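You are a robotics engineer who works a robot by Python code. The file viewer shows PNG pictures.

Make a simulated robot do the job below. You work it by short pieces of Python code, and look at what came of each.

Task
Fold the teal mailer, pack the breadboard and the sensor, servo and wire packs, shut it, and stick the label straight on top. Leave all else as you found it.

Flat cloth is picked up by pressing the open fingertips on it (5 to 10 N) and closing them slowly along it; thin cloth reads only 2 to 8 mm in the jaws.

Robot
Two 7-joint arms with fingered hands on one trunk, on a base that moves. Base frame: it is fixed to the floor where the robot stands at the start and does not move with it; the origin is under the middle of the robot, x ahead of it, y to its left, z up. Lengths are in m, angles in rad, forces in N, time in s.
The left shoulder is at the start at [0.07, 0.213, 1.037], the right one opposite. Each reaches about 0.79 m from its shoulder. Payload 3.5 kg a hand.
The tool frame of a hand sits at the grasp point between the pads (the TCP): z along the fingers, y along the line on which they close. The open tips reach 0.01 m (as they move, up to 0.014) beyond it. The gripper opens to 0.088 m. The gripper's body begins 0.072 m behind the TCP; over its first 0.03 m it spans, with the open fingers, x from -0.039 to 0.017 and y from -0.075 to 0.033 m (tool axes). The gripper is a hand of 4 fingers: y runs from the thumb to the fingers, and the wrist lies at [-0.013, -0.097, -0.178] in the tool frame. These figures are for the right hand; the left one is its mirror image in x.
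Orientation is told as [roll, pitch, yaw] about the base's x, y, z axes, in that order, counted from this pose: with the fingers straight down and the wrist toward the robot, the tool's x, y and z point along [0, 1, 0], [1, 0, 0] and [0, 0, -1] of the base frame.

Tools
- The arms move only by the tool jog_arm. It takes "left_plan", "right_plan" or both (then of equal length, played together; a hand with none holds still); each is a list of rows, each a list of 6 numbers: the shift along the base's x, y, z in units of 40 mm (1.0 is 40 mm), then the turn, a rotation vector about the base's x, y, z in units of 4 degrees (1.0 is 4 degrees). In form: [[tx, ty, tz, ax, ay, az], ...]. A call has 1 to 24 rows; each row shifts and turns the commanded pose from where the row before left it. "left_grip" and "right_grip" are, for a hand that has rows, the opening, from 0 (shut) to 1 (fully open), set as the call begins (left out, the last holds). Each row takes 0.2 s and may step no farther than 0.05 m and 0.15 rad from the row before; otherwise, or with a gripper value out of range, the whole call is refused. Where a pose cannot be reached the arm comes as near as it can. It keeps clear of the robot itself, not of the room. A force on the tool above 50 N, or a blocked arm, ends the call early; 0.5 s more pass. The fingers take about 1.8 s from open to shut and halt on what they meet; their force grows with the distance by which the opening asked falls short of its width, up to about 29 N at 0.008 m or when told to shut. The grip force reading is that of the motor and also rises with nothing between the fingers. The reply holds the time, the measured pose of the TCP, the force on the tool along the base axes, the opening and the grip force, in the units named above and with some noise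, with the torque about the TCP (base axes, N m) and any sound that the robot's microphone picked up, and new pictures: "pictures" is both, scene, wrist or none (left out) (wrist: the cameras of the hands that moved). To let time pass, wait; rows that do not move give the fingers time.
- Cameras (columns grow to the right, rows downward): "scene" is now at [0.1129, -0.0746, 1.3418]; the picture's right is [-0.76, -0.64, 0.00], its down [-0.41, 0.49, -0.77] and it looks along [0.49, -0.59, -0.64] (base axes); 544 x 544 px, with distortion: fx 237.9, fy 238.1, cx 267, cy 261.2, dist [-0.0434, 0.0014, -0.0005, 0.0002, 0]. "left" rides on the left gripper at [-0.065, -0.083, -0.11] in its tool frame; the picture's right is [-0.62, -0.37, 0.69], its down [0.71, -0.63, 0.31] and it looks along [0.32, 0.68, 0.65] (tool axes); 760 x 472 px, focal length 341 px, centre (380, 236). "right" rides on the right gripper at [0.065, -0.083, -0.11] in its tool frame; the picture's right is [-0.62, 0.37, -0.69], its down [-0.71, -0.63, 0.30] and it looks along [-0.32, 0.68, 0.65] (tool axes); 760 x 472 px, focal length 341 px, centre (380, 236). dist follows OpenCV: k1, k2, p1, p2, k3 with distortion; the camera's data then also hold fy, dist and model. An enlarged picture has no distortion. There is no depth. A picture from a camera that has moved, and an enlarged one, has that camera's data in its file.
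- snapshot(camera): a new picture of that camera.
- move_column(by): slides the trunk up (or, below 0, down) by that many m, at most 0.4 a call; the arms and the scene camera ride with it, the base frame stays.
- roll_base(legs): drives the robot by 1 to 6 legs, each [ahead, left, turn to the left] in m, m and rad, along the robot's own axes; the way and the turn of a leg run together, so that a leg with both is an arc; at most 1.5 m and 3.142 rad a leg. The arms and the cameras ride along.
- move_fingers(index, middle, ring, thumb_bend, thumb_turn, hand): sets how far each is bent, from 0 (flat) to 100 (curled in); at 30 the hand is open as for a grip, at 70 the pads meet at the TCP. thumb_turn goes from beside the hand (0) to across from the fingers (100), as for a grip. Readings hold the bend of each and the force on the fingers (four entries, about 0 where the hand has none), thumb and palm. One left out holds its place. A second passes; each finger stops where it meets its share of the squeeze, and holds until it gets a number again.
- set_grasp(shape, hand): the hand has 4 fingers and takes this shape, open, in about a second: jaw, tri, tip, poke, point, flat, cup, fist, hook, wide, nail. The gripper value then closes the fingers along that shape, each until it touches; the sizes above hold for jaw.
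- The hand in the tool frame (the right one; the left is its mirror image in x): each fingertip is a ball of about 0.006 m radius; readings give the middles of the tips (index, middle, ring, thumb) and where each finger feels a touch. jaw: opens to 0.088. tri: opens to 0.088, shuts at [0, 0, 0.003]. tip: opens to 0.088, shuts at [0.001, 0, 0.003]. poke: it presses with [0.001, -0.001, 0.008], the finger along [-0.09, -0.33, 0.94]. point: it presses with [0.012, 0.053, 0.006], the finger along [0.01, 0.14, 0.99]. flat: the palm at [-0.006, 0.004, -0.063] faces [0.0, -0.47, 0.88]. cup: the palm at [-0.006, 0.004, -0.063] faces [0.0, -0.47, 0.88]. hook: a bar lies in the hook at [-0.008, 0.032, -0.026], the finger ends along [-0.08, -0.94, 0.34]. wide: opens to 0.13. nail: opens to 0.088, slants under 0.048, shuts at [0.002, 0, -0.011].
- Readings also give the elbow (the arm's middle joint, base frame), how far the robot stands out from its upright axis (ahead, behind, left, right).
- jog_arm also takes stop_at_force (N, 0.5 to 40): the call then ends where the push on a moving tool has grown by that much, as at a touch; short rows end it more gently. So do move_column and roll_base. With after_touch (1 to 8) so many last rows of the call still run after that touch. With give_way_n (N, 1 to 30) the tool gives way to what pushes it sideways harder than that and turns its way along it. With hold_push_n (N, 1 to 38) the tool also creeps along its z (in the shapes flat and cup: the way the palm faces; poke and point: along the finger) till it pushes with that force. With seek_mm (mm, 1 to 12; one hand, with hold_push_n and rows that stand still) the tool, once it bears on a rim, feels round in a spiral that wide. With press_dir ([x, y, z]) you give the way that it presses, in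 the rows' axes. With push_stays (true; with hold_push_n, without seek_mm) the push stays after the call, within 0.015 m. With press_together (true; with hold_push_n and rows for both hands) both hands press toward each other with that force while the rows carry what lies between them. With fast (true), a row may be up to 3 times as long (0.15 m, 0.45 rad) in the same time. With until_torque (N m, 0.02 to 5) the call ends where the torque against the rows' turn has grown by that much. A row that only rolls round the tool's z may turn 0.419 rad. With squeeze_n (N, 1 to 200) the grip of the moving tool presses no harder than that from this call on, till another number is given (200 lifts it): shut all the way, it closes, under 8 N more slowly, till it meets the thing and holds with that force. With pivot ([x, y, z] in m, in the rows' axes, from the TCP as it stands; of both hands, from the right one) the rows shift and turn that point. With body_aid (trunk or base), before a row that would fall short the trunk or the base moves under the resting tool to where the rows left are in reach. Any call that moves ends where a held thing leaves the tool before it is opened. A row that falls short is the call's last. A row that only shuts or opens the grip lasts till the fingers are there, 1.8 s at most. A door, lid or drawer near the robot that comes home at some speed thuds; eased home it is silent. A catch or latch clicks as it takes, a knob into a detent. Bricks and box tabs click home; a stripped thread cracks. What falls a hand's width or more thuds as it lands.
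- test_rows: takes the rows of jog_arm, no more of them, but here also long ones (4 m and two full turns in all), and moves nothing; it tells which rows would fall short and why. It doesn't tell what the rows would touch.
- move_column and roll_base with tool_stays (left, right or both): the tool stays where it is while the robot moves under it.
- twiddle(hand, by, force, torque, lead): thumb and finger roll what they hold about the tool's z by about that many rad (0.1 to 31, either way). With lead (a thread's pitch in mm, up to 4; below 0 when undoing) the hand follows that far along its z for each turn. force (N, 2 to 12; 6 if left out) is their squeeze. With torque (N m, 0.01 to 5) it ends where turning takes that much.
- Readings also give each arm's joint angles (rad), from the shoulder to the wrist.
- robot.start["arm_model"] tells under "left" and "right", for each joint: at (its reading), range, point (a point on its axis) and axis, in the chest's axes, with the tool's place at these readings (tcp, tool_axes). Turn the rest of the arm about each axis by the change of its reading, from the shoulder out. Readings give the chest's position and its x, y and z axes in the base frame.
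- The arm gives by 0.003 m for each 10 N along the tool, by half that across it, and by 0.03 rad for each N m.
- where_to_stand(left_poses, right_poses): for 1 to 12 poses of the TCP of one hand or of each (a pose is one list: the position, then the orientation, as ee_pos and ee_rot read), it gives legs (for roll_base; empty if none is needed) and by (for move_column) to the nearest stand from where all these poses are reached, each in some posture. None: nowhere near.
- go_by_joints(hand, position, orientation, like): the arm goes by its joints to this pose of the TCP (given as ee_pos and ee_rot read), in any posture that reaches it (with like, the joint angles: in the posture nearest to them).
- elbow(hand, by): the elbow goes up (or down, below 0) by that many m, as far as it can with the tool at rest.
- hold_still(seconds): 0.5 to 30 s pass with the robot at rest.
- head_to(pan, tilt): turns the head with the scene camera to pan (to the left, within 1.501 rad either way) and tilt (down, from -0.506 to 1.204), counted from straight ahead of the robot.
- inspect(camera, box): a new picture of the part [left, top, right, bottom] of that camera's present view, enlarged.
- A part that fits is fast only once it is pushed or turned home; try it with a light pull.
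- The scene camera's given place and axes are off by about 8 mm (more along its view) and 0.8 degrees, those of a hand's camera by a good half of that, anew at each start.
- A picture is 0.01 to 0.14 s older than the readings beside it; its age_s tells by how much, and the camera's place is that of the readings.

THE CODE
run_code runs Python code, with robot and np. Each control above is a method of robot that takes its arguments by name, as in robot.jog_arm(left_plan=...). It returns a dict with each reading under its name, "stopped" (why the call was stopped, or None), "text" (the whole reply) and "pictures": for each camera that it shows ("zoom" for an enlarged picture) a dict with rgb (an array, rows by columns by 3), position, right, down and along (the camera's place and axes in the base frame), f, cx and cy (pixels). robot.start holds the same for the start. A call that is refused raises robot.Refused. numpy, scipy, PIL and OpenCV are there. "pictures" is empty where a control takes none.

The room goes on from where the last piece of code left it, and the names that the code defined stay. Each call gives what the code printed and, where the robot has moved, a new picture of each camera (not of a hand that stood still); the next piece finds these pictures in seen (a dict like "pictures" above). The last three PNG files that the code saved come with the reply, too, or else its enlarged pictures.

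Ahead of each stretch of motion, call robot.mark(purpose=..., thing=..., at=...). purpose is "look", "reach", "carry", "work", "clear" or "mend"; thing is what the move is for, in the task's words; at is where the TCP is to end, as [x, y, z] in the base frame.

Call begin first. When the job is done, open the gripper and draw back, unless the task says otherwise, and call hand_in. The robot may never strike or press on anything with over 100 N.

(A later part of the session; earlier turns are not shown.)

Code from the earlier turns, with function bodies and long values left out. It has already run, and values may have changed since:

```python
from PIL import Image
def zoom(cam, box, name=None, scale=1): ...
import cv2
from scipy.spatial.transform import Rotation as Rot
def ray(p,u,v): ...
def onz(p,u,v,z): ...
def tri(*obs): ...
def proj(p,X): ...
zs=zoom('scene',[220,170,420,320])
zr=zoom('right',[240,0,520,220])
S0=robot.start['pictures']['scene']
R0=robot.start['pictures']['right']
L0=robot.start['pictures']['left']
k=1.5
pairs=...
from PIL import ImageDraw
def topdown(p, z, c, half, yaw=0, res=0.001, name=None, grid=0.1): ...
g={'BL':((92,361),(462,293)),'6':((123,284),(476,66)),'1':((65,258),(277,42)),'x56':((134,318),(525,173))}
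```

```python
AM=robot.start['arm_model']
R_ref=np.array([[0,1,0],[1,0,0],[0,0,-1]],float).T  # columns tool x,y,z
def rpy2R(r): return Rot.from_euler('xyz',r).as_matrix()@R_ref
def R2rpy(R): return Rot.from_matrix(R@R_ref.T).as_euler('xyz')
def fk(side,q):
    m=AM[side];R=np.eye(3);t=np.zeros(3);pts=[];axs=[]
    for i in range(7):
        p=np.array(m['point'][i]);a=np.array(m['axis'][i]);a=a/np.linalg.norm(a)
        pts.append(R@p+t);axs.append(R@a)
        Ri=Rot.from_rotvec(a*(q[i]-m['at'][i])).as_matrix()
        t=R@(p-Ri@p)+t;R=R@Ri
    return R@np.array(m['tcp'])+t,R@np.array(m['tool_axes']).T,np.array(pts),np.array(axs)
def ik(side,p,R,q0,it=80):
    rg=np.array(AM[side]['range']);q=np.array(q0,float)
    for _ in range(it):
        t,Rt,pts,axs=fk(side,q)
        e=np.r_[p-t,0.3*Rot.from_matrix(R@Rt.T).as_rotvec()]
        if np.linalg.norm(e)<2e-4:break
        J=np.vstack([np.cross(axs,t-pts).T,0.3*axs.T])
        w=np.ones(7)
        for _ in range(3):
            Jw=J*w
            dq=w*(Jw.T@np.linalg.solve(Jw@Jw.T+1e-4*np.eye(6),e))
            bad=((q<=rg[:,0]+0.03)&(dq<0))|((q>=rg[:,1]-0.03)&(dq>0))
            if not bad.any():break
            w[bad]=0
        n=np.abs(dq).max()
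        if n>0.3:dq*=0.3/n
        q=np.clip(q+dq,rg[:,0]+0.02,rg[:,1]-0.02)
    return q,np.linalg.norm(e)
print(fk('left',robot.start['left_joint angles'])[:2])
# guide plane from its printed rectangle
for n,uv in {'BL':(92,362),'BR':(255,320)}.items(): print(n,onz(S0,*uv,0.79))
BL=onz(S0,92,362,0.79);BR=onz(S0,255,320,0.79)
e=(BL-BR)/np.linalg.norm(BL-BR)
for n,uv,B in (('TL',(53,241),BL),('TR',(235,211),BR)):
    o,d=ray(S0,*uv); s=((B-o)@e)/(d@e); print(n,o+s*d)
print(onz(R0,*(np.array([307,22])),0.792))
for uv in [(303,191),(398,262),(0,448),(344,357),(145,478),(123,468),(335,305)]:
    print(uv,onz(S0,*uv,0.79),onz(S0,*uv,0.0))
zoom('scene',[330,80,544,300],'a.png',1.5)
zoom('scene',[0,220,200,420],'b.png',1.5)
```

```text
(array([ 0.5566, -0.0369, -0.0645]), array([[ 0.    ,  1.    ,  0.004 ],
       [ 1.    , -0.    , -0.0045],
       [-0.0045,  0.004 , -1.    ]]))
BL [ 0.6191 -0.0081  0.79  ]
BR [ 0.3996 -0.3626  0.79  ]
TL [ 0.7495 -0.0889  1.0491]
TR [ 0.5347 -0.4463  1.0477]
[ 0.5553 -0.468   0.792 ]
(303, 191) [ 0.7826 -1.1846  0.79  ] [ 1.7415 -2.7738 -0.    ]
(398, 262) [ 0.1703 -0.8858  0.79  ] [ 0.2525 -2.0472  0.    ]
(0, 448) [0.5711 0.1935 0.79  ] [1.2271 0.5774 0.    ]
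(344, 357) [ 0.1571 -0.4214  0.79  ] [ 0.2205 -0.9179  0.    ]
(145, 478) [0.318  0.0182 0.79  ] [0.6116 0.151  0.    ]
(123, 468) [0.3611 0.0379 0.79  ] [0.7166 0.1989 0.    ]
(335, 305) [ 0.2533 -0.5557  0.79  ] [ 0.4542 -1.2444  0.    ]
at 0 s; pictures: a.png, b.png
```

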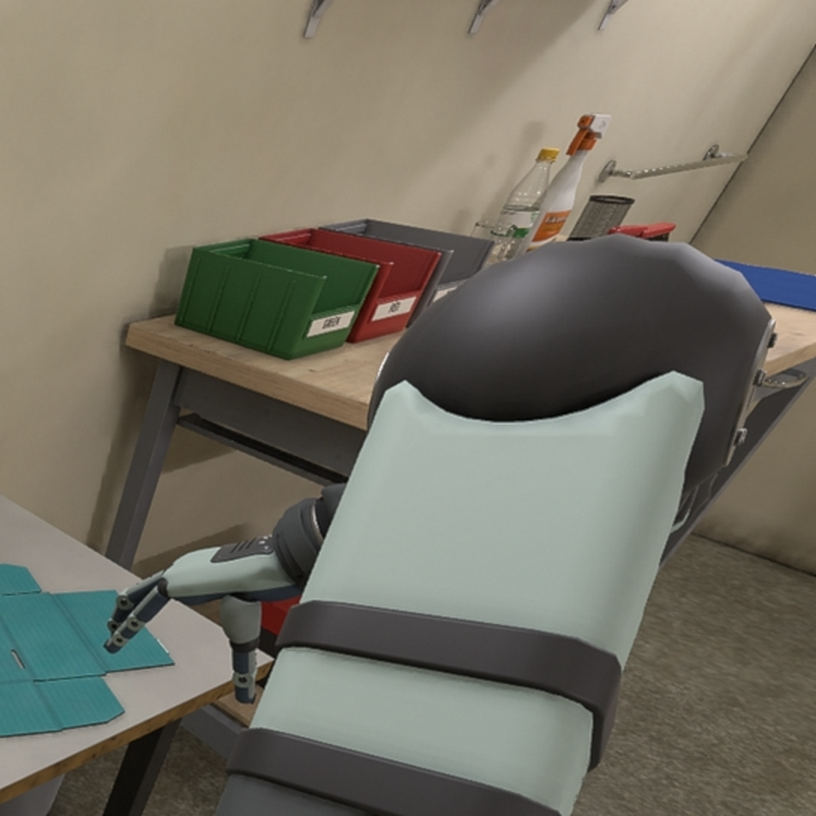

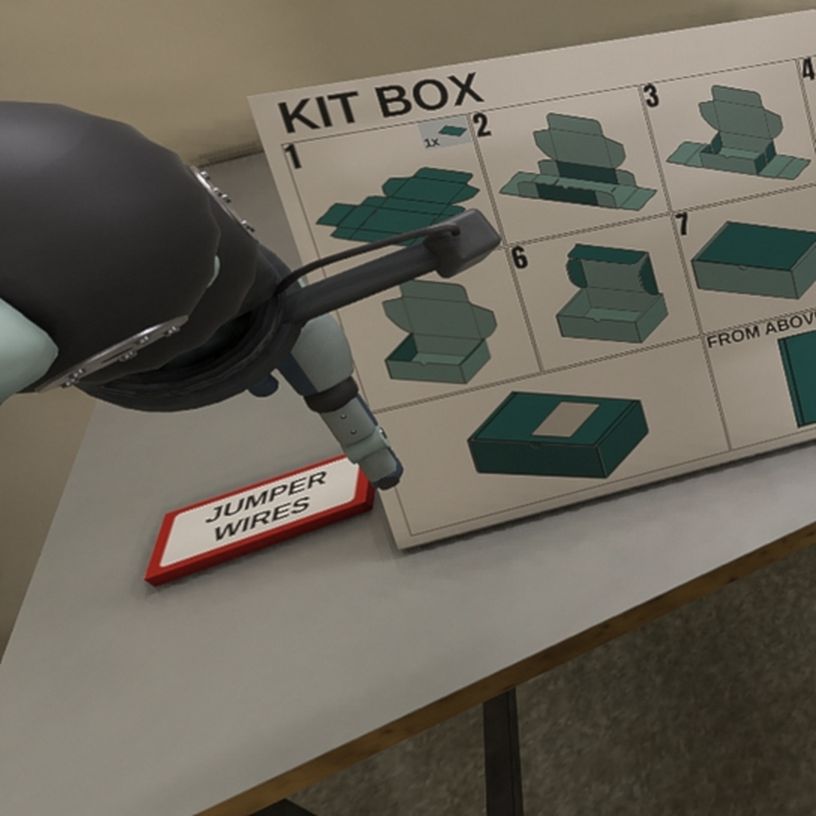

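```python
zoom('right',[270,360,400,460],'a.png',1.2)
zoom('right',[370,180,500,290],'b.png',1.2)
zoom('scene',[345,205,435,285],'c.png',1.6)
```

```text
at 0 s; pictures: a.png, b.png, c.png
```

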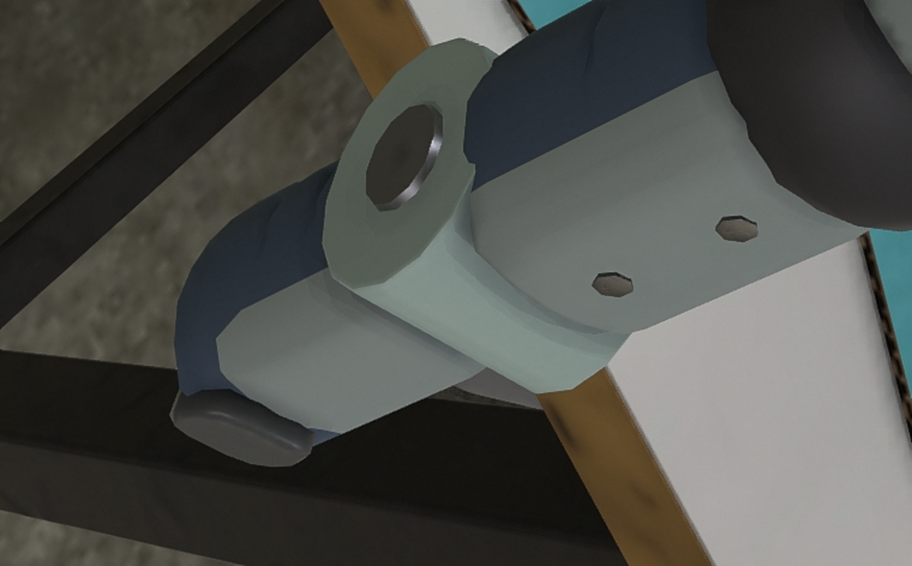

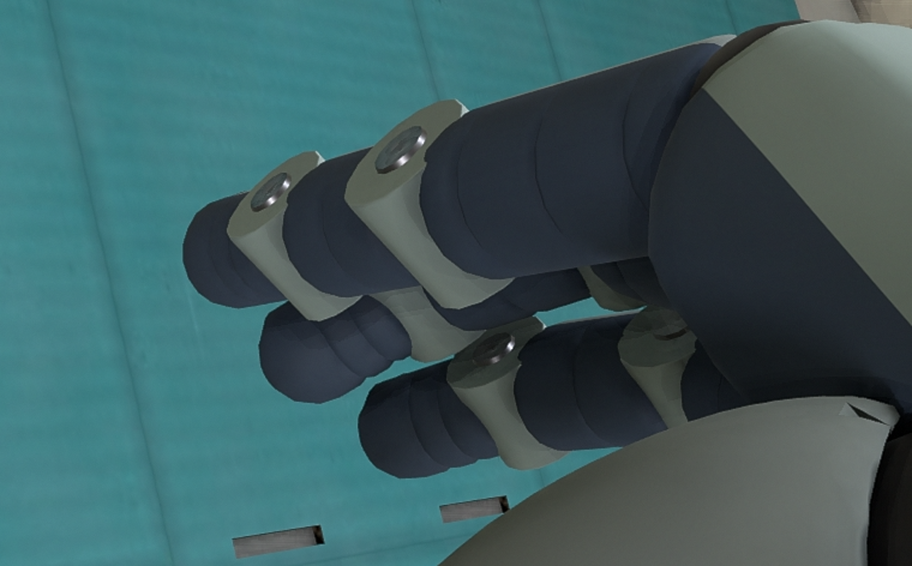

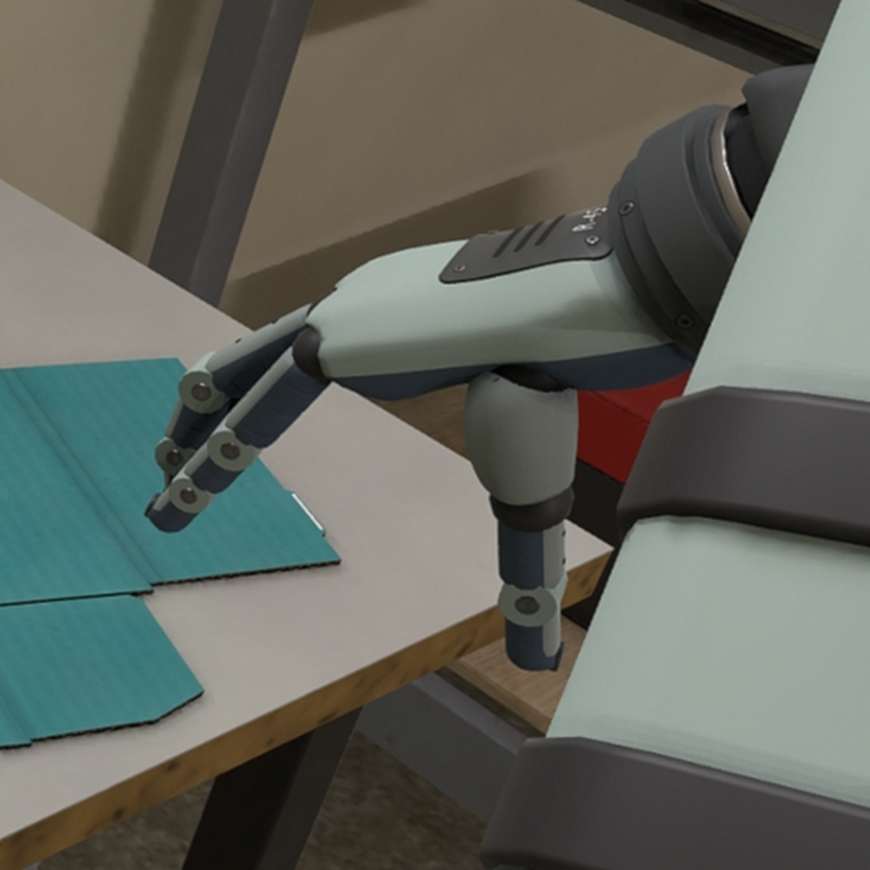

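```python
ST=dict(robot.start)
def upd(r):
    global ST
    for k,v in r.items():
        if k!='pictures': ST[k]=v
    return r
robot.mark(purpose='look',thing='packs and label behind the guide board',at=[0.56,-0.04,1.17])
r=upd(robot.move_column(by=0.2))
print(r['text'])
S1=robot.snapshot(camera='scene')['pictures']['scene']
zoom('scene',[20,180,300,400],'a.png',2)
```

```text
time_s: 3.0
left_ee_pos: [0.5618, -0.0421, 1.1691]
left_ee_rot: [0.001, 0.003, 0.001]
left_contact_force: [0.1, -1.1, -0.2]
left_moment: [-0.03, 0.0, 0.02]
left_width: 0.0876
left_finger_force: 0.1
left_shape: jaw
left_bend: [30.0, 30.0, 30.0, 30.0, 97.0]
left_finger forces: [0.1, 0.1, 0.0, 0.0, 0.0, 0.1]
left_fingertips: [[-0.0049, 0.0492, 0.0018], [0.0093, 0.0504, 0.0031], [0.0234, 0.0496, -0.0005], [-0.0008, -0.0499, 0.0007]]
left_joint angles: [2.388, -0.12, 0.965, 1.367, 0.984, -0.286, -0.051]
left_elbow: [0.2815, 0.1532, 1.4344]
right_ee_pos: [0.214, -0.6423, 1.1424]
right_ee_rot: [0.002, 0.002, 0.0]
right_contact_force: [-0.2, -0.6, 0.0]
right_moment: [-0.05, 0.01, -0.05]
right_width: 0.0877
right_finger_force: 0.1
right_shape: jaw
right_bend: [30.0, 30.0, 30.0, 30.0, 97.0]
right_finger forces: [0.1, 0.0, 0.0, 0.0, 0.0, 0.0]
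right_fingertips: [[0.0048, 0.0489, 0.0014], [-0.0089, 0.0501, 0.0023], [-0.0224, 0.0499, -0.0002], [0.0, -0.0499, 0.0006]]
right_joint angles: [2.951, 0.707, -1.726, 1.435, -1.274, -0.579, -0.705]
right_elbow: [0.103, -0.4269, 1.4398]
trunk travel left (down, up): [-0.8, 0.04]
robot x, y, heading: [-0.0012, -0.0044, 0.005]
stands out: [0.625, 0.265, 0.269, 0.706]
chest position: [0.0024, -0.0038, 1.2362]
chest axes: [[1.0, 0.0, -0.0023], [0.0, 1.0, 0.0026], [0.0023, -0.0026, 1.0]]
head pan, tilt: [-0.871, 0.691]
at 3 s; pictures: scene, right, left, a.png
```

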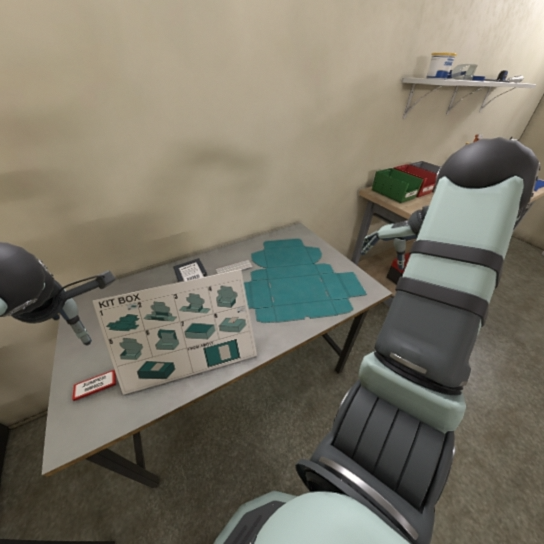

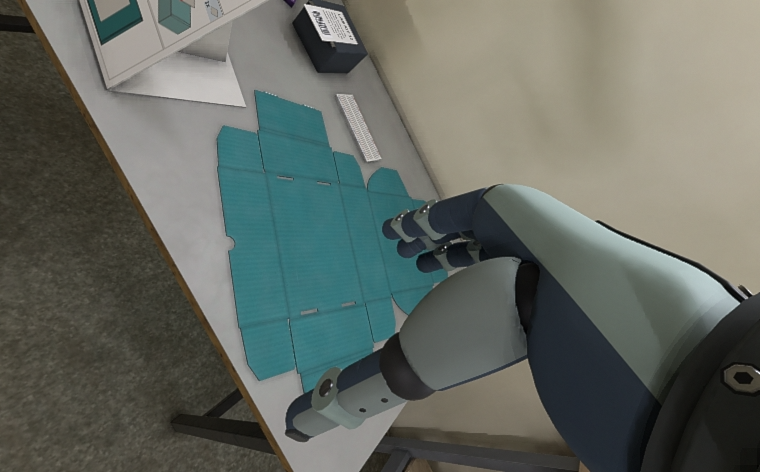

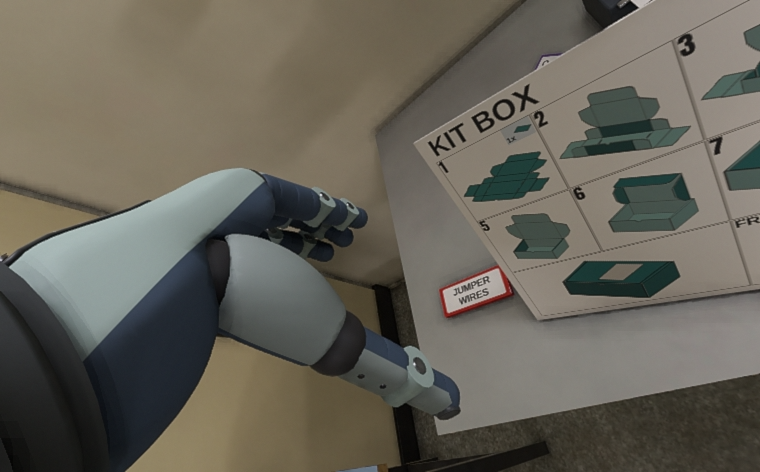

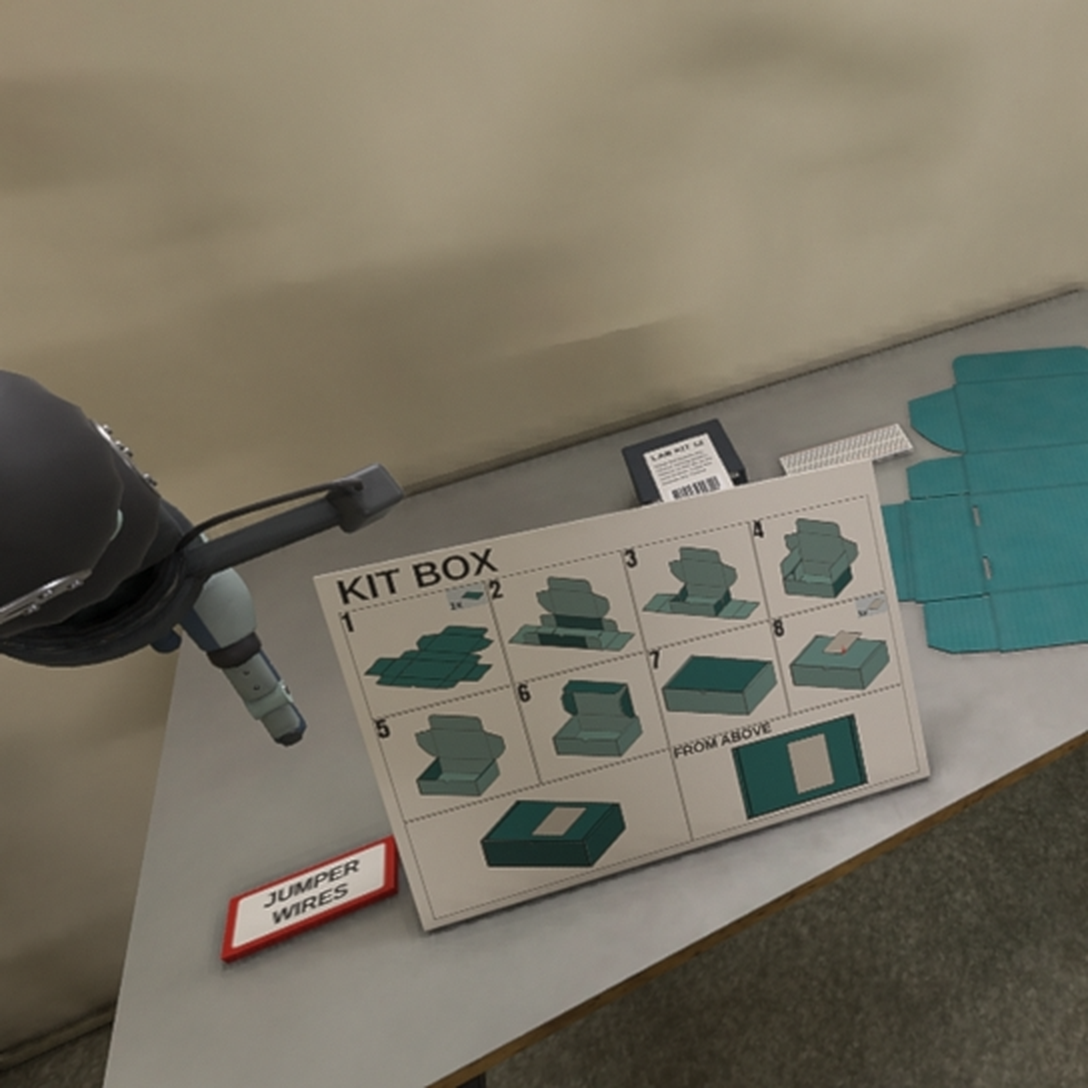

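```python
R1=seen['right'];L1=seen['left']
zoom('right',[200,0,400,125],'a.png',1.5)
zoom('left',[500,0,680,110],'b.png',1.2)
zR1=zoom('right',[180,60,480,420])
topdown(R1,0.793,(0.5,-0.75),(0.36,0.36),np.radians(-41),0.0007,'c.png',grid=0.05)
```

```text
at 3 s; pictures: a.png, b.png, c.png
```

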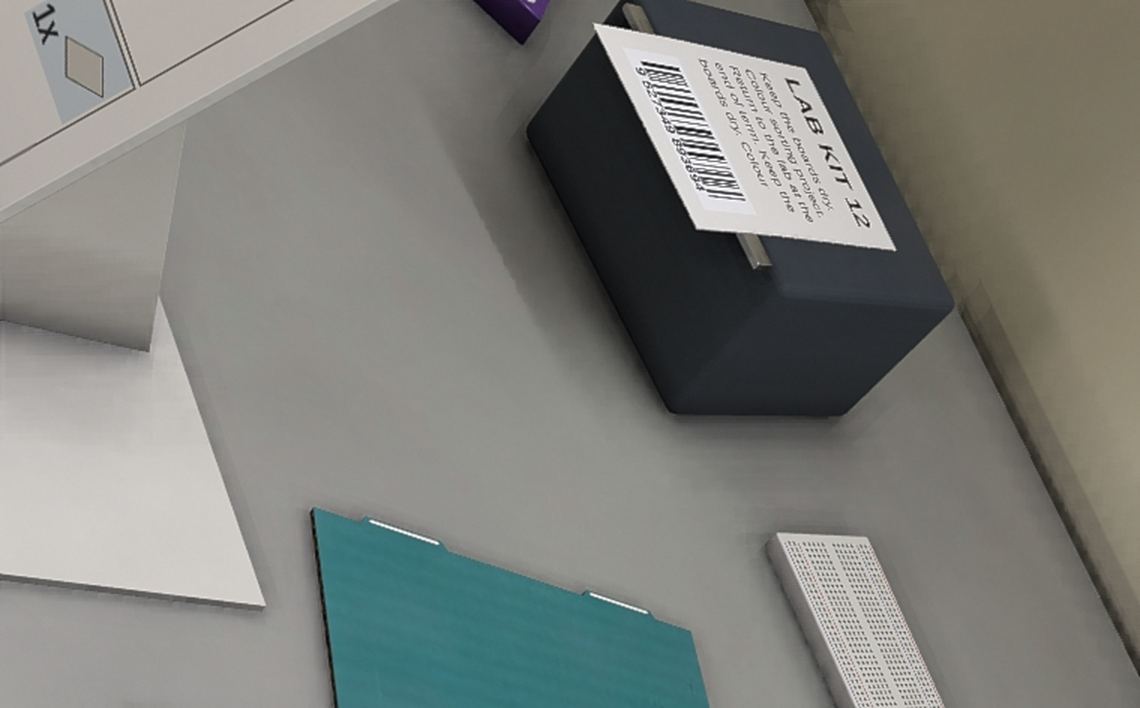

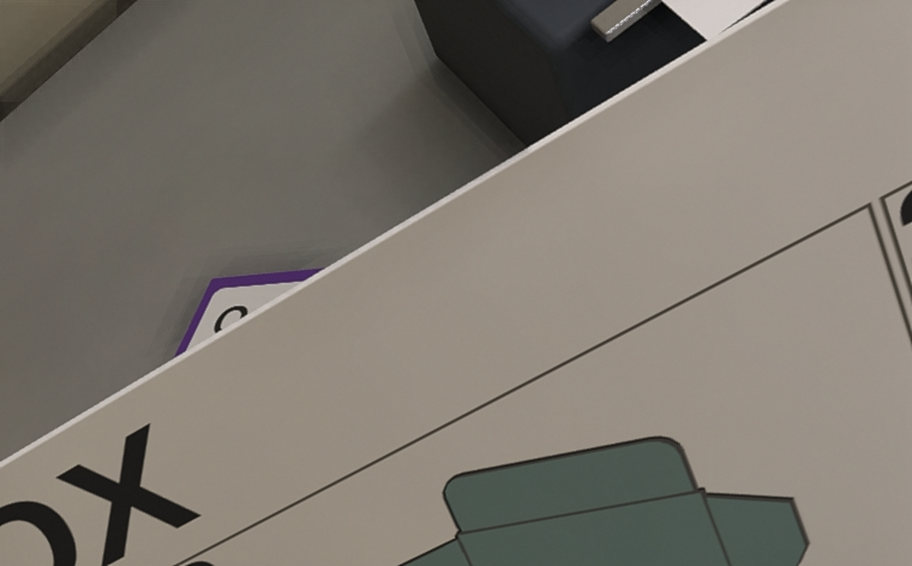

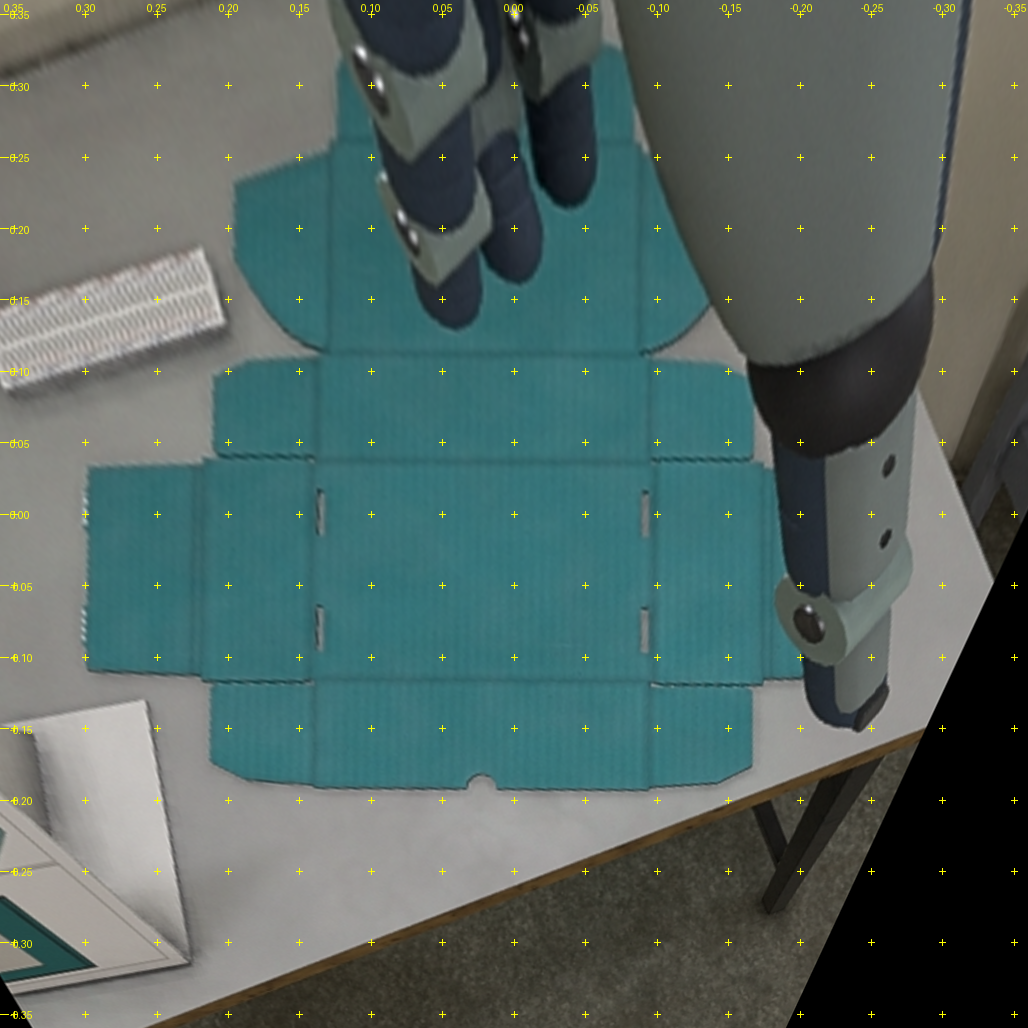

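```python
zA=zoom('scene',[240,210,400,340],'a.png',2)
zB=zoom('scene',[30,280,230,490],'b.png',1.5)
topdown(S1,0.79,(0.62,-0.45),(0.5,0.75),np.radians(-19.6),0.00125,'c.png',grid=0.1)
```

```text
at 3 s; pictures: a.png, b.png, c.png
```

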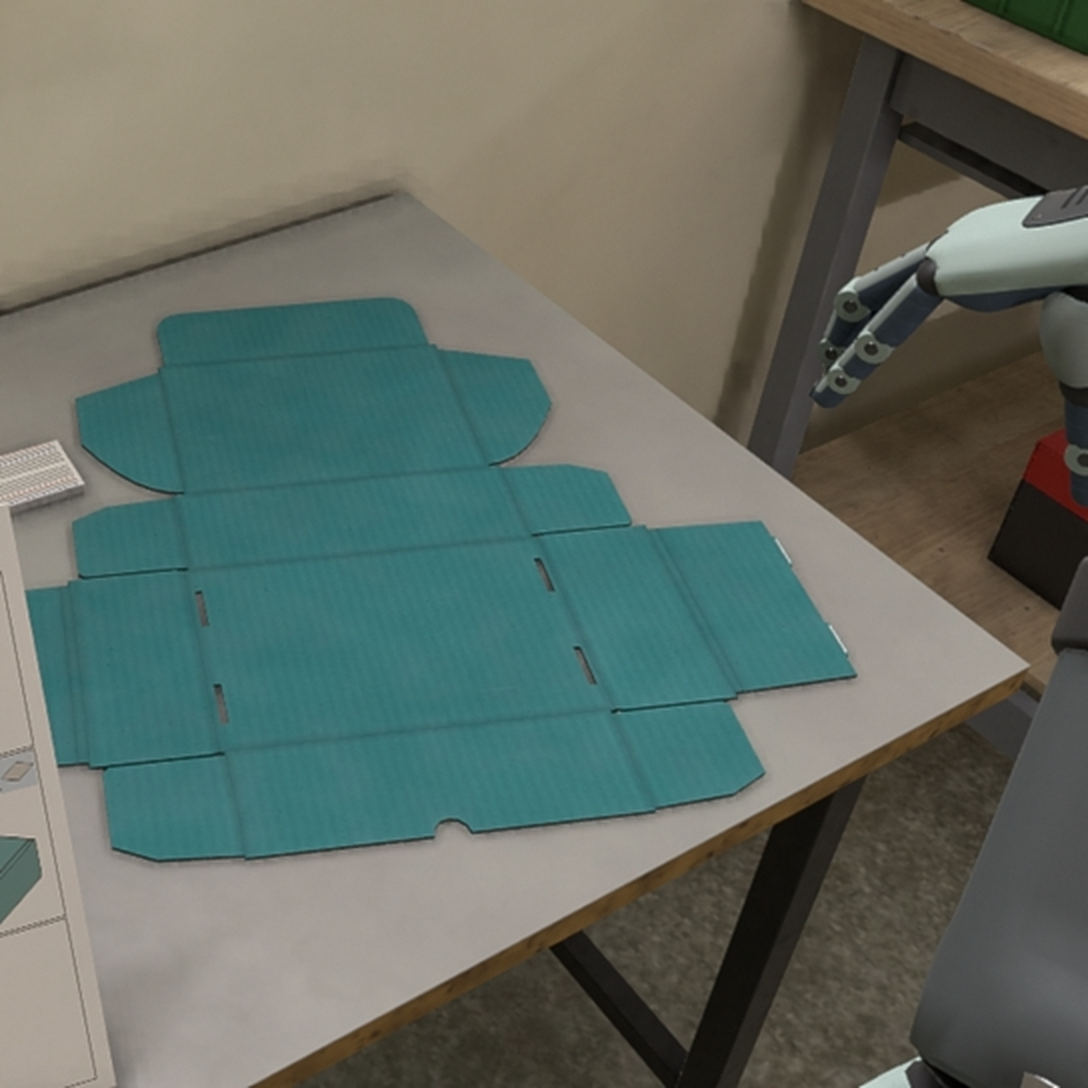

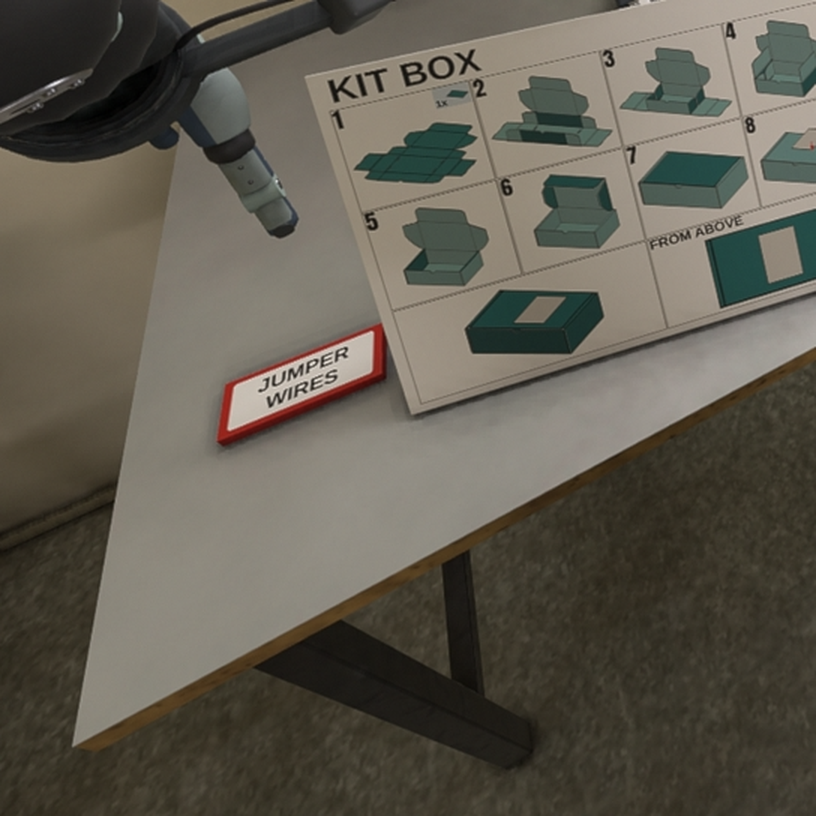

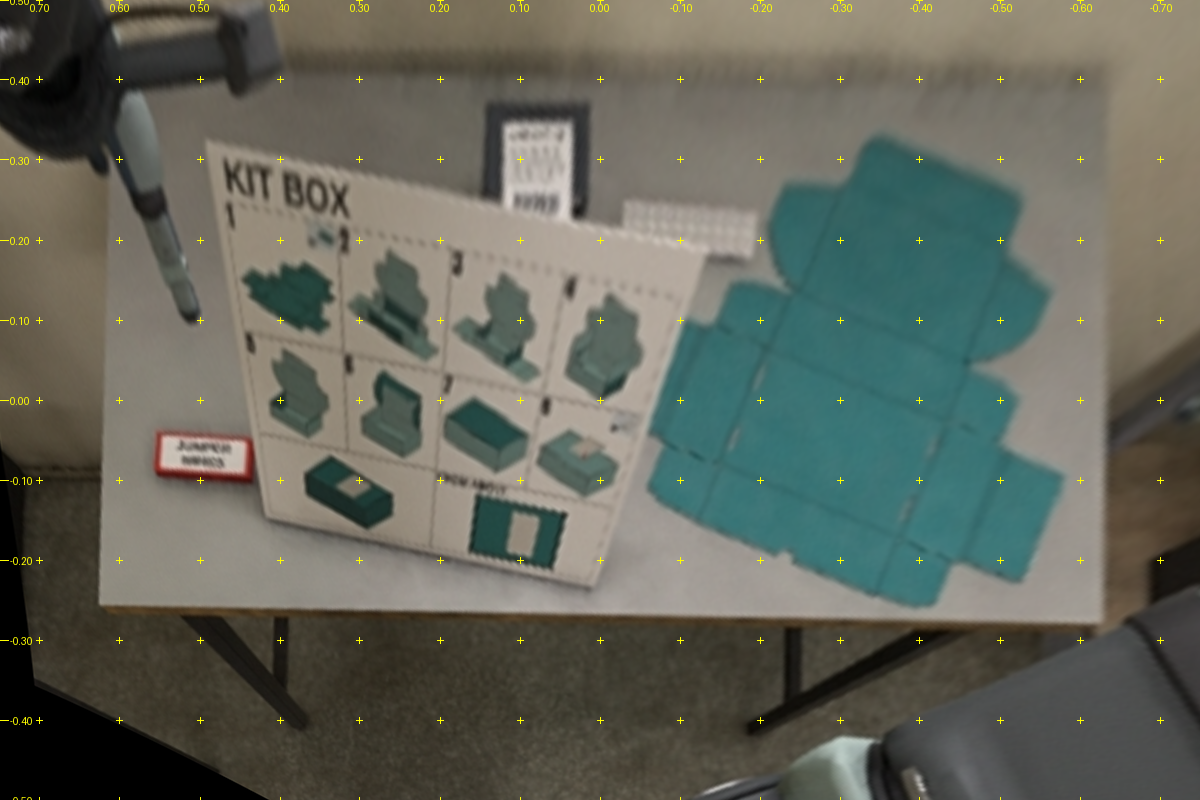

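```python
C=onz(zA,1030/2,668/2,0.79);CL=onz(zB,73/1.5,747/1.5,0.79);CF=onz(zA,403/2,192/2,0.79)
print(C,CL,CF,np.degrees(np.arctan2(*(CL-C)[[1,0]]))-90,np.degrees(np.arctan2(*(CF-C)[[1,0]])))
for uv in [(33,0),(290,472),(150,200)]: print(onz(R1,*uv,0.79))
TY=np.radians(-20.5);TO=np.array([C[0],C[1],0.79])
def Rz(a): return Rot.from_euler('z',a).as_matrix()
def Rx(a): return Rot.from_euler('x',a).as_matrix()
def Ry(a): return Rot.from_euler('y',a).as_matrix()
def T2W(p): return TO+Rz(TY)@np.array(p,float)
def W2T(p): return Rz(-TY)@(np.array(p,float)-TO)
D=np.radians
def ori(yaw=0,pitch=0,roll=0): # degrees, table frame; pitch>0: fingers forward; roll about the heading
    return Rz(D(yaw))@Rx(D(roll))@Ry(-D(pitch))@R_ref
print('blank',W2T([0.484,-0.708,0.79]),'guide',W2T([0.3996,-0.3626,0.79]),W2T([0.5347,-0.4463,1.048]),W2T([0.7495,-0.0889,1.049]),W2T([0.6191,-0.0081,0.79]),'robot',W2T([0,0,0]))
rng=np.random.default_rng(0)
def ikall(side,pT,RT,stand,n=25):
    # stand: n,t,heading deg,chest z (table frame)
    Rc=Rz(D(stand[2]));pc=np.array([stand[0],stand[1],stand[3]])
    p=Rc.T@(np.array(pT)-pc);R=Rc.T@RT
    rg=np.array(AM[side]['range']);out=[]
    for i in range(n):
        q0=AM[side]['at'] if i==0 else rg[:,0]+rng.random(7)*(rg[:,1]-rg[:,0])
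        q,e=ik(side,p,R,q0,50)
        if e<1e-3:
            el=Rc@fk(side,q)[2][3]+pc
            out.append((np.min(np.minimum(q-rg[:,0],rg[:,1]-q)),q,el))
    return sorted(out,key=lambda x:-x[0])
TH=np.array([0,-0.05,0.001])
def at(pt,R,off): return np.array(pt,float)-R@np.array(off,float)
def frame_from(v1,w1,v2,w2):
    def B(a,b):
        a=np.array(a,float);a/=np.linalg.norm(a);b=np.array(b,float);b=b-a*(a@b);b/=np.linalg.norm(b);return np.stack([a,b,np.cross(a,b)],1)
    return B(w1,w2)@B(v1,v2).T
FD=[0,0.88,0.47];FN=[0,-0.47,0.88];FT=[-0.009,0.089,-0.018]
cx,cy=0.05,0.09
P=[]
P.append(('Lpress0','left',[0.225,0.345,0.01],ori(-30)))
P.append(('Lhold','left',[cx,cy+0.03,0.01],ori(-10)))
R=ori(10,45);P.append(('front0','right',at([cx-0.135,cy-0.06,-0.015],R,TH),R));P.append(('front1','right',at([cx-0.05,cy-0.06,0.06],R,TH),R))
for th in (0,60,120):
    n_=[-np.sin(D(th)),0,np.cos(D(th))];R=frame_from(FD,[0,1,0.1*(th==0)],FN,n_)
    P.append(('back%d'%th,'right',at([cx+0.0765+0.065*np.cos(D(th)),cy-0.1,0.065*np.sin(D(th))-0.01],R,FT),R))
R=ori(70,45);P.append(('side0','right',at([cx,cy-0.26,-0.015],R,TH),R));P.append(('side1','right',at([cx,cy-0.06,0.08],R,TH),R))
P.append(('pinchR','right',[0.1,0.04,0.03],ori(90)));P.append(('pinchL','left',[0.1,0.28,0.03],ori(-90)))
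for stand in [(-0.33,0,10,0.3),(-0.36,0.03,0,0.3),(-0.33,0.0,0,0.4)]:
    print(stand)
    for n,s,p,R in P:
        o=ikall(s,p,R,stand,12)
        print('  ',n,len(o),[ (round(m,2),np.round(q,1).tolist(),np.round(e,2).tolist()) for m,q,e in o[:2]])
```

```text
[ 0.1439 -0.9436  0.79  ] [0.5873 0.2254 0.79  ] [ 0.7748 -1.1739  0.79  ] -20.76935772161707 -20.048274985038784
[ 0.4314 -0.2544  0.79  ]
[ 0.1967 -0.8676  0.79  ]
[ 0.3439 -0.5059  0.79  ]
blank [0.236  0.3398 0.    ] guide [0.036  0.6338 0.    ] [0.1918 0.6027 0.258 ] [0.2679 1.0127 0.259 ] [0.1174 1.0427 0.    ] robot [-0.4653  0.8335 -0.79  ]
(-0.33, 0, 10, 0.3)
   Lpress0 7 [(np.float64(1.01), [1.9, 0.6, 0.5, 1.3, 0.1, -0.3, -1.2], [-0.09, 0.42, 0.36]), (np.float64(0.74), [1.5, 0.8, 1.4, 1.3, 0.7, -0.2, -1.7], [-0.11, 0.45, 0.29])]
   Lhold 5 [(np.float64(0.22), [2.0, 0.3, 0.9, 2.3, 0.9, 0.7, -0.0], [-0.04, 0.32, 0.4]), (np.float64(0.21), [2.1, 0.2, 0.8, 2.3, 0.7, 0.7, -0.0], [-0.04, 0.3, 0.42])]
   front0 2 [(np.float64(0.23), [-0.6, 0.1, 1.9, 2.3, -1.1, -0.2, 2.6], [-0.37, -0.24, 0.05]), (np.float64(0.02), [-0.3, 0.2, 1.6, 2.3, -1.4, -0.1, 2.6], [-0.31, -0.24, 0.02])]
   front1 1 [(np.float64(0.03), [-0.1, 0.0, 1.8, 2.5, -1.4, 0.2, 2.3], [-0.25, -0.18, 0.01])]
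   back0 5 [(np.float64(0.36), [0.6, 0.5, 2.2, 0.7, 0.3, -1.6, 0.6], [-0.04, -0.29, 0.1]), (np.float64(0.34), [0.7, 0.5, 2.2, 0.7, 0.4, -1.7, 0.6], [-0.03, -0.29, 0.1])]
   back60 8 [(np.float64(0.5), [0.9, 0.8, 1.7, 1.2, 0.4, -1.5, -0.4], [-0.02, -0.36, 0.17]), (np.float64(0.5), [0.9, 0.8, 1.7, 1.2, 0.4, -1.5, -0.4], [-0.02, -0.36, 0.17])]
   back120 6 [(np.float64(0.86), [1.6, 0.9, 0.6, 1.7, -0.4, -1.0, -0.9], [0.0, -0.39, 0.28]), (np.float64(0.84), [1.4, 1.0, 1.1, 1.7, 0.1, -1.0, -1.2], [-0.02, -0.41, 0.26])]
   side0 5 [(np.float64(0.45), [1.9, 1.3, 0.1, 2.1, -0.7, -0.5, -2.1], [-0.1, -0.46, 0.3]), (np.float64(0.45), [1.8, 1.4, 0.3, 2.1, -0.6, -0.5, -2.1], [-0.12, -0.47, 0.29])]
   side1 4 [(np.float64(0.16), [2.0, 0.5, 0.2, 2.3, -1.1, 0.3, -1.9], [0.04, -0.29, 0.37]), (np.float64(0.15), [1.5, 1.0, 1.0, 2.4, -0.4, 0.3, -2.0], [-0.01, -0.39, 0.28])]
   pinchR 3 [(np.float64(0.58), [1.7, 0.6, 1.2, 1.9, 0.6, -0.1, -1.7], [0.05, -0.31, 0.33]), (np.float64(0.51), [1.4, 0.7, 1.6, 1.9, 1.0, -0.0, -1.8], [0.04, -0.31, 0.27])]
   pinchL 4 [(np.float64(0.88), [2.1, 0.6, 0.5, 1.6, 0.2, -0.8, -2.1], [-0.11, 0.42, 0.4]), (np.float64(0.82), [2.1, 0.5, 0.2, 1.6, -0.2, -0.8, -1.9], [-0.09, 0.4, 0.42])]
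(-0.36, 0.03, 0, 0.3)
   Lpress0 8 [(np.float64(1.0), [2.0, 0.8, 0.6, 1.4, 0.3, -0.2, -1.3], [-0.09, 0.45, 0.36]), (np.float64(0.97), [2.0, 0.8, 0.5, 1.4, 0.2, -0.2, -1.2], [-0.08, 0.44, 0.37])]
   Lhold 6 [(np.float64(0.23), [1.8, 0.4, 1.1, 2.3, 1.1, 0.7, 0.0], [-0.02, 0.35, 0.36]), (np.float64(0.21), [2.1, 0.2, 0.7, 2.3, 0.8, 0.7, 0.1], [-0.03, 0.29, 0.43])]
   front0 0 []
   front1 2 [(np.float64(0.1), [-0.5, -0.3, 2.3, 2.4, -0.5, 0.4, 2.3], [-0.42, -0.08, 0.05]), (np.float64(0.03), [0.1, 0.1, 1.8, 2.4, -1.4, 0.5, 2.4], [-0.25, -0.18, 0.01])]
   back0 0 []
   back60 6 [(np.float64(0.15), [1.0, 0.4, 1.7, 0.6, -0.4, -1.9, 0.4], [-0.06, -0.27, 0.14]), (np.float64(0.13), [1.0, 0.4, 1.7, 0.6, -0.5, -1.9, 0.5], [-0.06, -0.26, 0.14])]
   back120 4 [(np.float64(0.38), [1.2, 0.7, 1.6, 1.2, 1.1, -1.2, -1.9], [-0.06, -0.34, 0.21]), (np.float64(0.22), [1.2, 0.6, 1.7, 1.1, 1.3, -1.1, -2.0], [-0.06, -0.33, 0.2])]
   side0 3 [(np.float64(0.36), [1.7, 0.9, 0.1, 1.8, -1.1, -0.5, -1.7], [-0.1, -0.4, 0.31]), (np.float64(0.12), [1.7, 0.7, -0.0, 1.7, -1.3, -0.4, -1.6], [-0.07, -0.37, 0.31])]
   side1 2 [(np.float64(0.23), [2.0, 0.2, 0.1, 2.1, -1.2, 0.2, -1.6], [-0.02, -0.24, 0.4]), (np.float64(0.08), [2.0, 0.1, 0.0, 2.1, -1.4, 0.3, -1.6], [-0.02, -0.21, 0.41])]
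   pinchR 4 [(np.float64(0.74), [1.6, 0.5, 1.3, 1.6, 0.7, -0.3, -1.8], [-0.01, -0.28, 0.32]), (np.float64(0.47), [1.4, 0.5, 1.6, 1.6, 1.0, -0.2, -2.0], [-0.02, -0.29, 0.27])]
   pinchL 5 [(np.float64(0.81), [2.2, 0.8, 0.4, 1.7, 0.2, -0.7, -2.1], [-0.1, 0.45, 0.4]), (np.float64(0.77), [2.2, 0.7, 0.3, 1.7, 0.1, -0.7, -2.0], [-0.1, 0.44, 0.41])]
(-0.33, 0.0, 0, 0.4)
   Lpress0 4 [(np.float64(1.18), [1.7, 0.8, 0.4, 1.3, -0.1, -0.2, -1.3], [-0.05, 0.42, 0.41]), (np.float64(1.05), [1.4, 1.0, 1.2, 1.3, 0.4, -0.1, -1.7], [-0.09, 0.45, 0.35])]
   Lhold 3 [(np.float64(0.31), [1.3, 0.7, 1.2, 2.2, 0.9, 1.1, -0.6], [-0.04, 0.39, 0.32]), (np.float64(0.3), [1.5, 0.6, 1.0, 2.2, 0.8, 1.0, -0.5], [-0.01, 0.37, 0.36])]
   front0 1 [(np.float64(0.1), [-0.8, -0.1, 2.5, 1.9, -0.3, -0.3, 2.7], [-0.47, -0.16, 0.19])]
   front1 0 []
   back0 0 []
   back60 0 []
   back120 5 [(np.float64(0.41), [1.1, 0.4, 0.7, 0.9, -1.1, -1.2, -0.5], [-0.02, -0.32, 0.27]), (np.float64(0.28), [1.0, 0.5, 1.6, 0.9, 1.2, -1.1, -2.2], [-0.03, -0.32, 0.25])]
   side0 4 [(np.float64(0.8), [0.8, 1.1, 1.3, 1.7, -0.4, -0.6, -2.2], [-0.15, -0.46, 0.29]), (np.float64(0.78), [0.8, 1.1, 1.4, 1.7, -0.4, -0.6, -2.2], [-0.15, -0.46, 0.28])]
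   side1 6 [(np.float64(0.51), [1.3, 0.6, 0.9, 2.0, -0.6, 0.1, -2.1], [-0.03, -0.37, 0.32]), (np.float64(0.51), [1.3, 0.7, 0.9, 2.0, -0.6, 0.1, -2.1], [-0.03, -0.37, 0.32])]
   pinchR 3 [(np.float64(0.71), [1.3, 0.4, 1.4, 1.6, 0.8, -0.0, -2.0], [0.01, -0.29, 0.32]), (np.float64(0.26), [0.9, 0.3, 2.1, 1.5, 1.2, 0.3, -2.3], [-0.02, -0.27, 0.24])]
   pinchL 4 [(np.float64(0.81), [1.9, 0.8, 0.4, 1.6, 0.1, -0.6, -2.2], [-0.06, 0.43, 0.44]), (np.float64(0.37), [1.4, 1.1, 1.4, 1.5, 0.9, -0.5, -2.6], [-0.1, 0.46, 0.36])]
at 3 s; pictures: none, as the robot has not moved
```

```python
print(W2T(tri((S0,364,160),(S1,359,191))[0]),W2T(tri((S0,434,184),(S1,418,214))[0]))
for uv in [(174,422),(0,24)]: print('foot',W2T(onz(R1,*uv,0)))
print('foot',W2T(onz(S1,338,372,0)),W2T(onz(S1,154,486,0)))
def pose(side):
    return np.array(ST[side+'_ee_pos']),rpy2R(ST[side+'_ee_rot'])
CMD={s:pose(s) for s in ('left','right')}
def interp(p0,R0_,wps,step=0.03,astep=0.12):
    # wps: list of (p,R) or (p,R,n); world frame; returns list of poses
    out=[]
    for w in wps:
        p,R=np.array(w[0],float),w[1]
        rv=Rot.from_matrix(R@R0_.T).as_rotvec()
        n=w[2] if len(w)>2 else max(1,int(np.ceil(max(np.linalg.norm(p-p0)/step,np.linalg.norm(rv)/astep))))
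        for i in range(1,n+1): out.append((p0+(p-p0)*i/n,Rot.from_rotvec(rv*i/n).as_matrix()@R0_))
        p0,R0_=p,R
    return out
def rows_of(start,poses):
    p0,R0_=start;rows=[]
    for p,R in poses:
        rows.append([float(x) for x in np.r_[(p-p0)/0.04,np.degrees(Rot.from_matrix(R@R0_.T).as_rotvec())/4]]);p0,R0_=p,R
    return rows
def Wp(p,R,n=None):
    return (T2W(p),Rz(TY)@R) if n is None else (T2W(p),Rz(TY)@R,n)
def yp(R):
    return np.round(np.degrees(R2rpy(R)),1)
def show(r=None,sides=('left','right')):
    if r is not None and r.get('stopped'): print('STOPPED:',r['stopped'])
    for s in sides:
        p,R=pose(s)
        print(s,'T',np.round(W2T(p),4),'rpy',yp(Rz(-TY)@R),'err',np.round((p-CMD[s][0])@Rz(TY)*1000,1),'F',np.round(Rz(-TY)@np.array(ST[s+'_contact_force']),1),'w',ST[s+'_width'],'ff',ST[s+'_finger forces'],'q',np.round(ST[s+'_joint angles'],2),'elb',np.round(W2T(ST[s+'_elbow']),2))
    if r is not None:
        keys=tuple(k+':' for k in r.keys())
        extra=[l for l in r['text'].split('\n') if not l.startswith(keys) or l.startswith('sound')]
        if extra: print('  |',' | '.join(extra))
        for k in r:
            if k not in robot.start: print('  +',k,r[k])
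def plan(left=None,right=None,step=0.03,astep=0.12):
    P={}
    for s,w in (('left',left),('right',right)):
        if w is not None: P[s]=interp(*CMD[s],w,step,astep)
    if len(P)==2:
        n=max(len(v) for v in P.values())
        for s in P:
            v=[CMD[s]]+P[s];m=len(v)-1
            if m<n:
                o=[]
                for i in range(1,n+1):
                    u=i*m/n;j=min(int(u),m-1);f=u-j
                    rv=Rot.from_matrix(v[j+1][1]@v[j][1].T).as_rotvec()
                    o.append((v[j][0]+(v[j+1][0]-v[j][0])*f,Rot.from_rotvec(rv*f).as_matrix()@v[j][1]))
                P[s]=o
    return P
def test(left=None,right=None,step=0.03,astep=0.12):
    P=plan(left,right,step,astep);kw={}
    for s in P:
        v=P[s]
        if len(v)>24: v=[v[i] for i in np.round(np.linspace(0,len(v)-1,25)[1:]).astype(int)]
        kw[s+'_plan']=rows_of(CMD[s],v)
    r=robot.test_rows(**kw);print('TEST',{s:len(P[s]) for s in P},r['text']);return r
def go(left=None,right=None,step=0.03,astep=0.12,quiet=False,**kw):
    P=plan(left,right,step,astep);n=len(next(iter(P.values())))
    nch=int(np.ceil(n/24));b=np.round(np.linspace(0,n,nch+1)).astype(int)
    for i in range(nch):
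        k=dict(kw)
        for s in P: k[s+'_plan']=rows_of(CMD[s],P[s][b[i]:b[i+1]])
        r=upd(robot.jog_arm(**k))
        for s in P: CMD[s]=P[s][b[i+1]-1]
        if r['stopped'] or 'hold_push_n' in kw or 'give_way_n' in kw:
            if not quiet: show(r,tuple(P))
            for s in P: CMD[s]=pose(s)
            if r['stopped']: return r
        elif not quiet and i==nch-1: show(r,tuple(P))
    return r
def sync(*sides):
    for s in sides or ('left','right'): CMD[s]=pose(s)
# ready poses in the robot's present axes
Lr=([0.47,0.30,1.16],ori(-55,20));Rr=([0.40,-0.16,1.13],ori(20,20))
test([Lr],[Rr],0.04)
```

```text
[ 0.6729 -0.4513  0.1101] [ 0.336  -0.6601  0.0439]
foot [ 0.0887  0.0583 -0.79  ]
foot [ 0.2014  1.3447 -0.79  ]
foot [ 0.0626  0.0468 -0.79  ] [ 0.06    1.2121 -0.79  ]
TEST {'left': 13, 'right': 13} right hand would fall short: row 8, 9, 10, 11, 12, 13 (row 8: joint 4, 5 at its end (1 is at the shoulder); short by 0.024 m and 0.017 rad; the last pose is in reach with the trunk moved by -0.15 m; with body_aid the robot looks for a place from which the rows are in reach)
left fingertips at the last pose, as now bent (base frame): [[0.49, 0.261, 1.176], [0.502, 0.268, 1.175], [0.513, 0.276, 1.178], [0.44, 0.34, 1.142]]
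right fingertips at the last pose, as now bent (base frame): [[0.441, -0.139, 1.146], [0.447, -0.151, 1.145], [0.45, -0.165, 1.148], [0.355, -0.175, 1.112]]
at 3 s; pictures: scene
```

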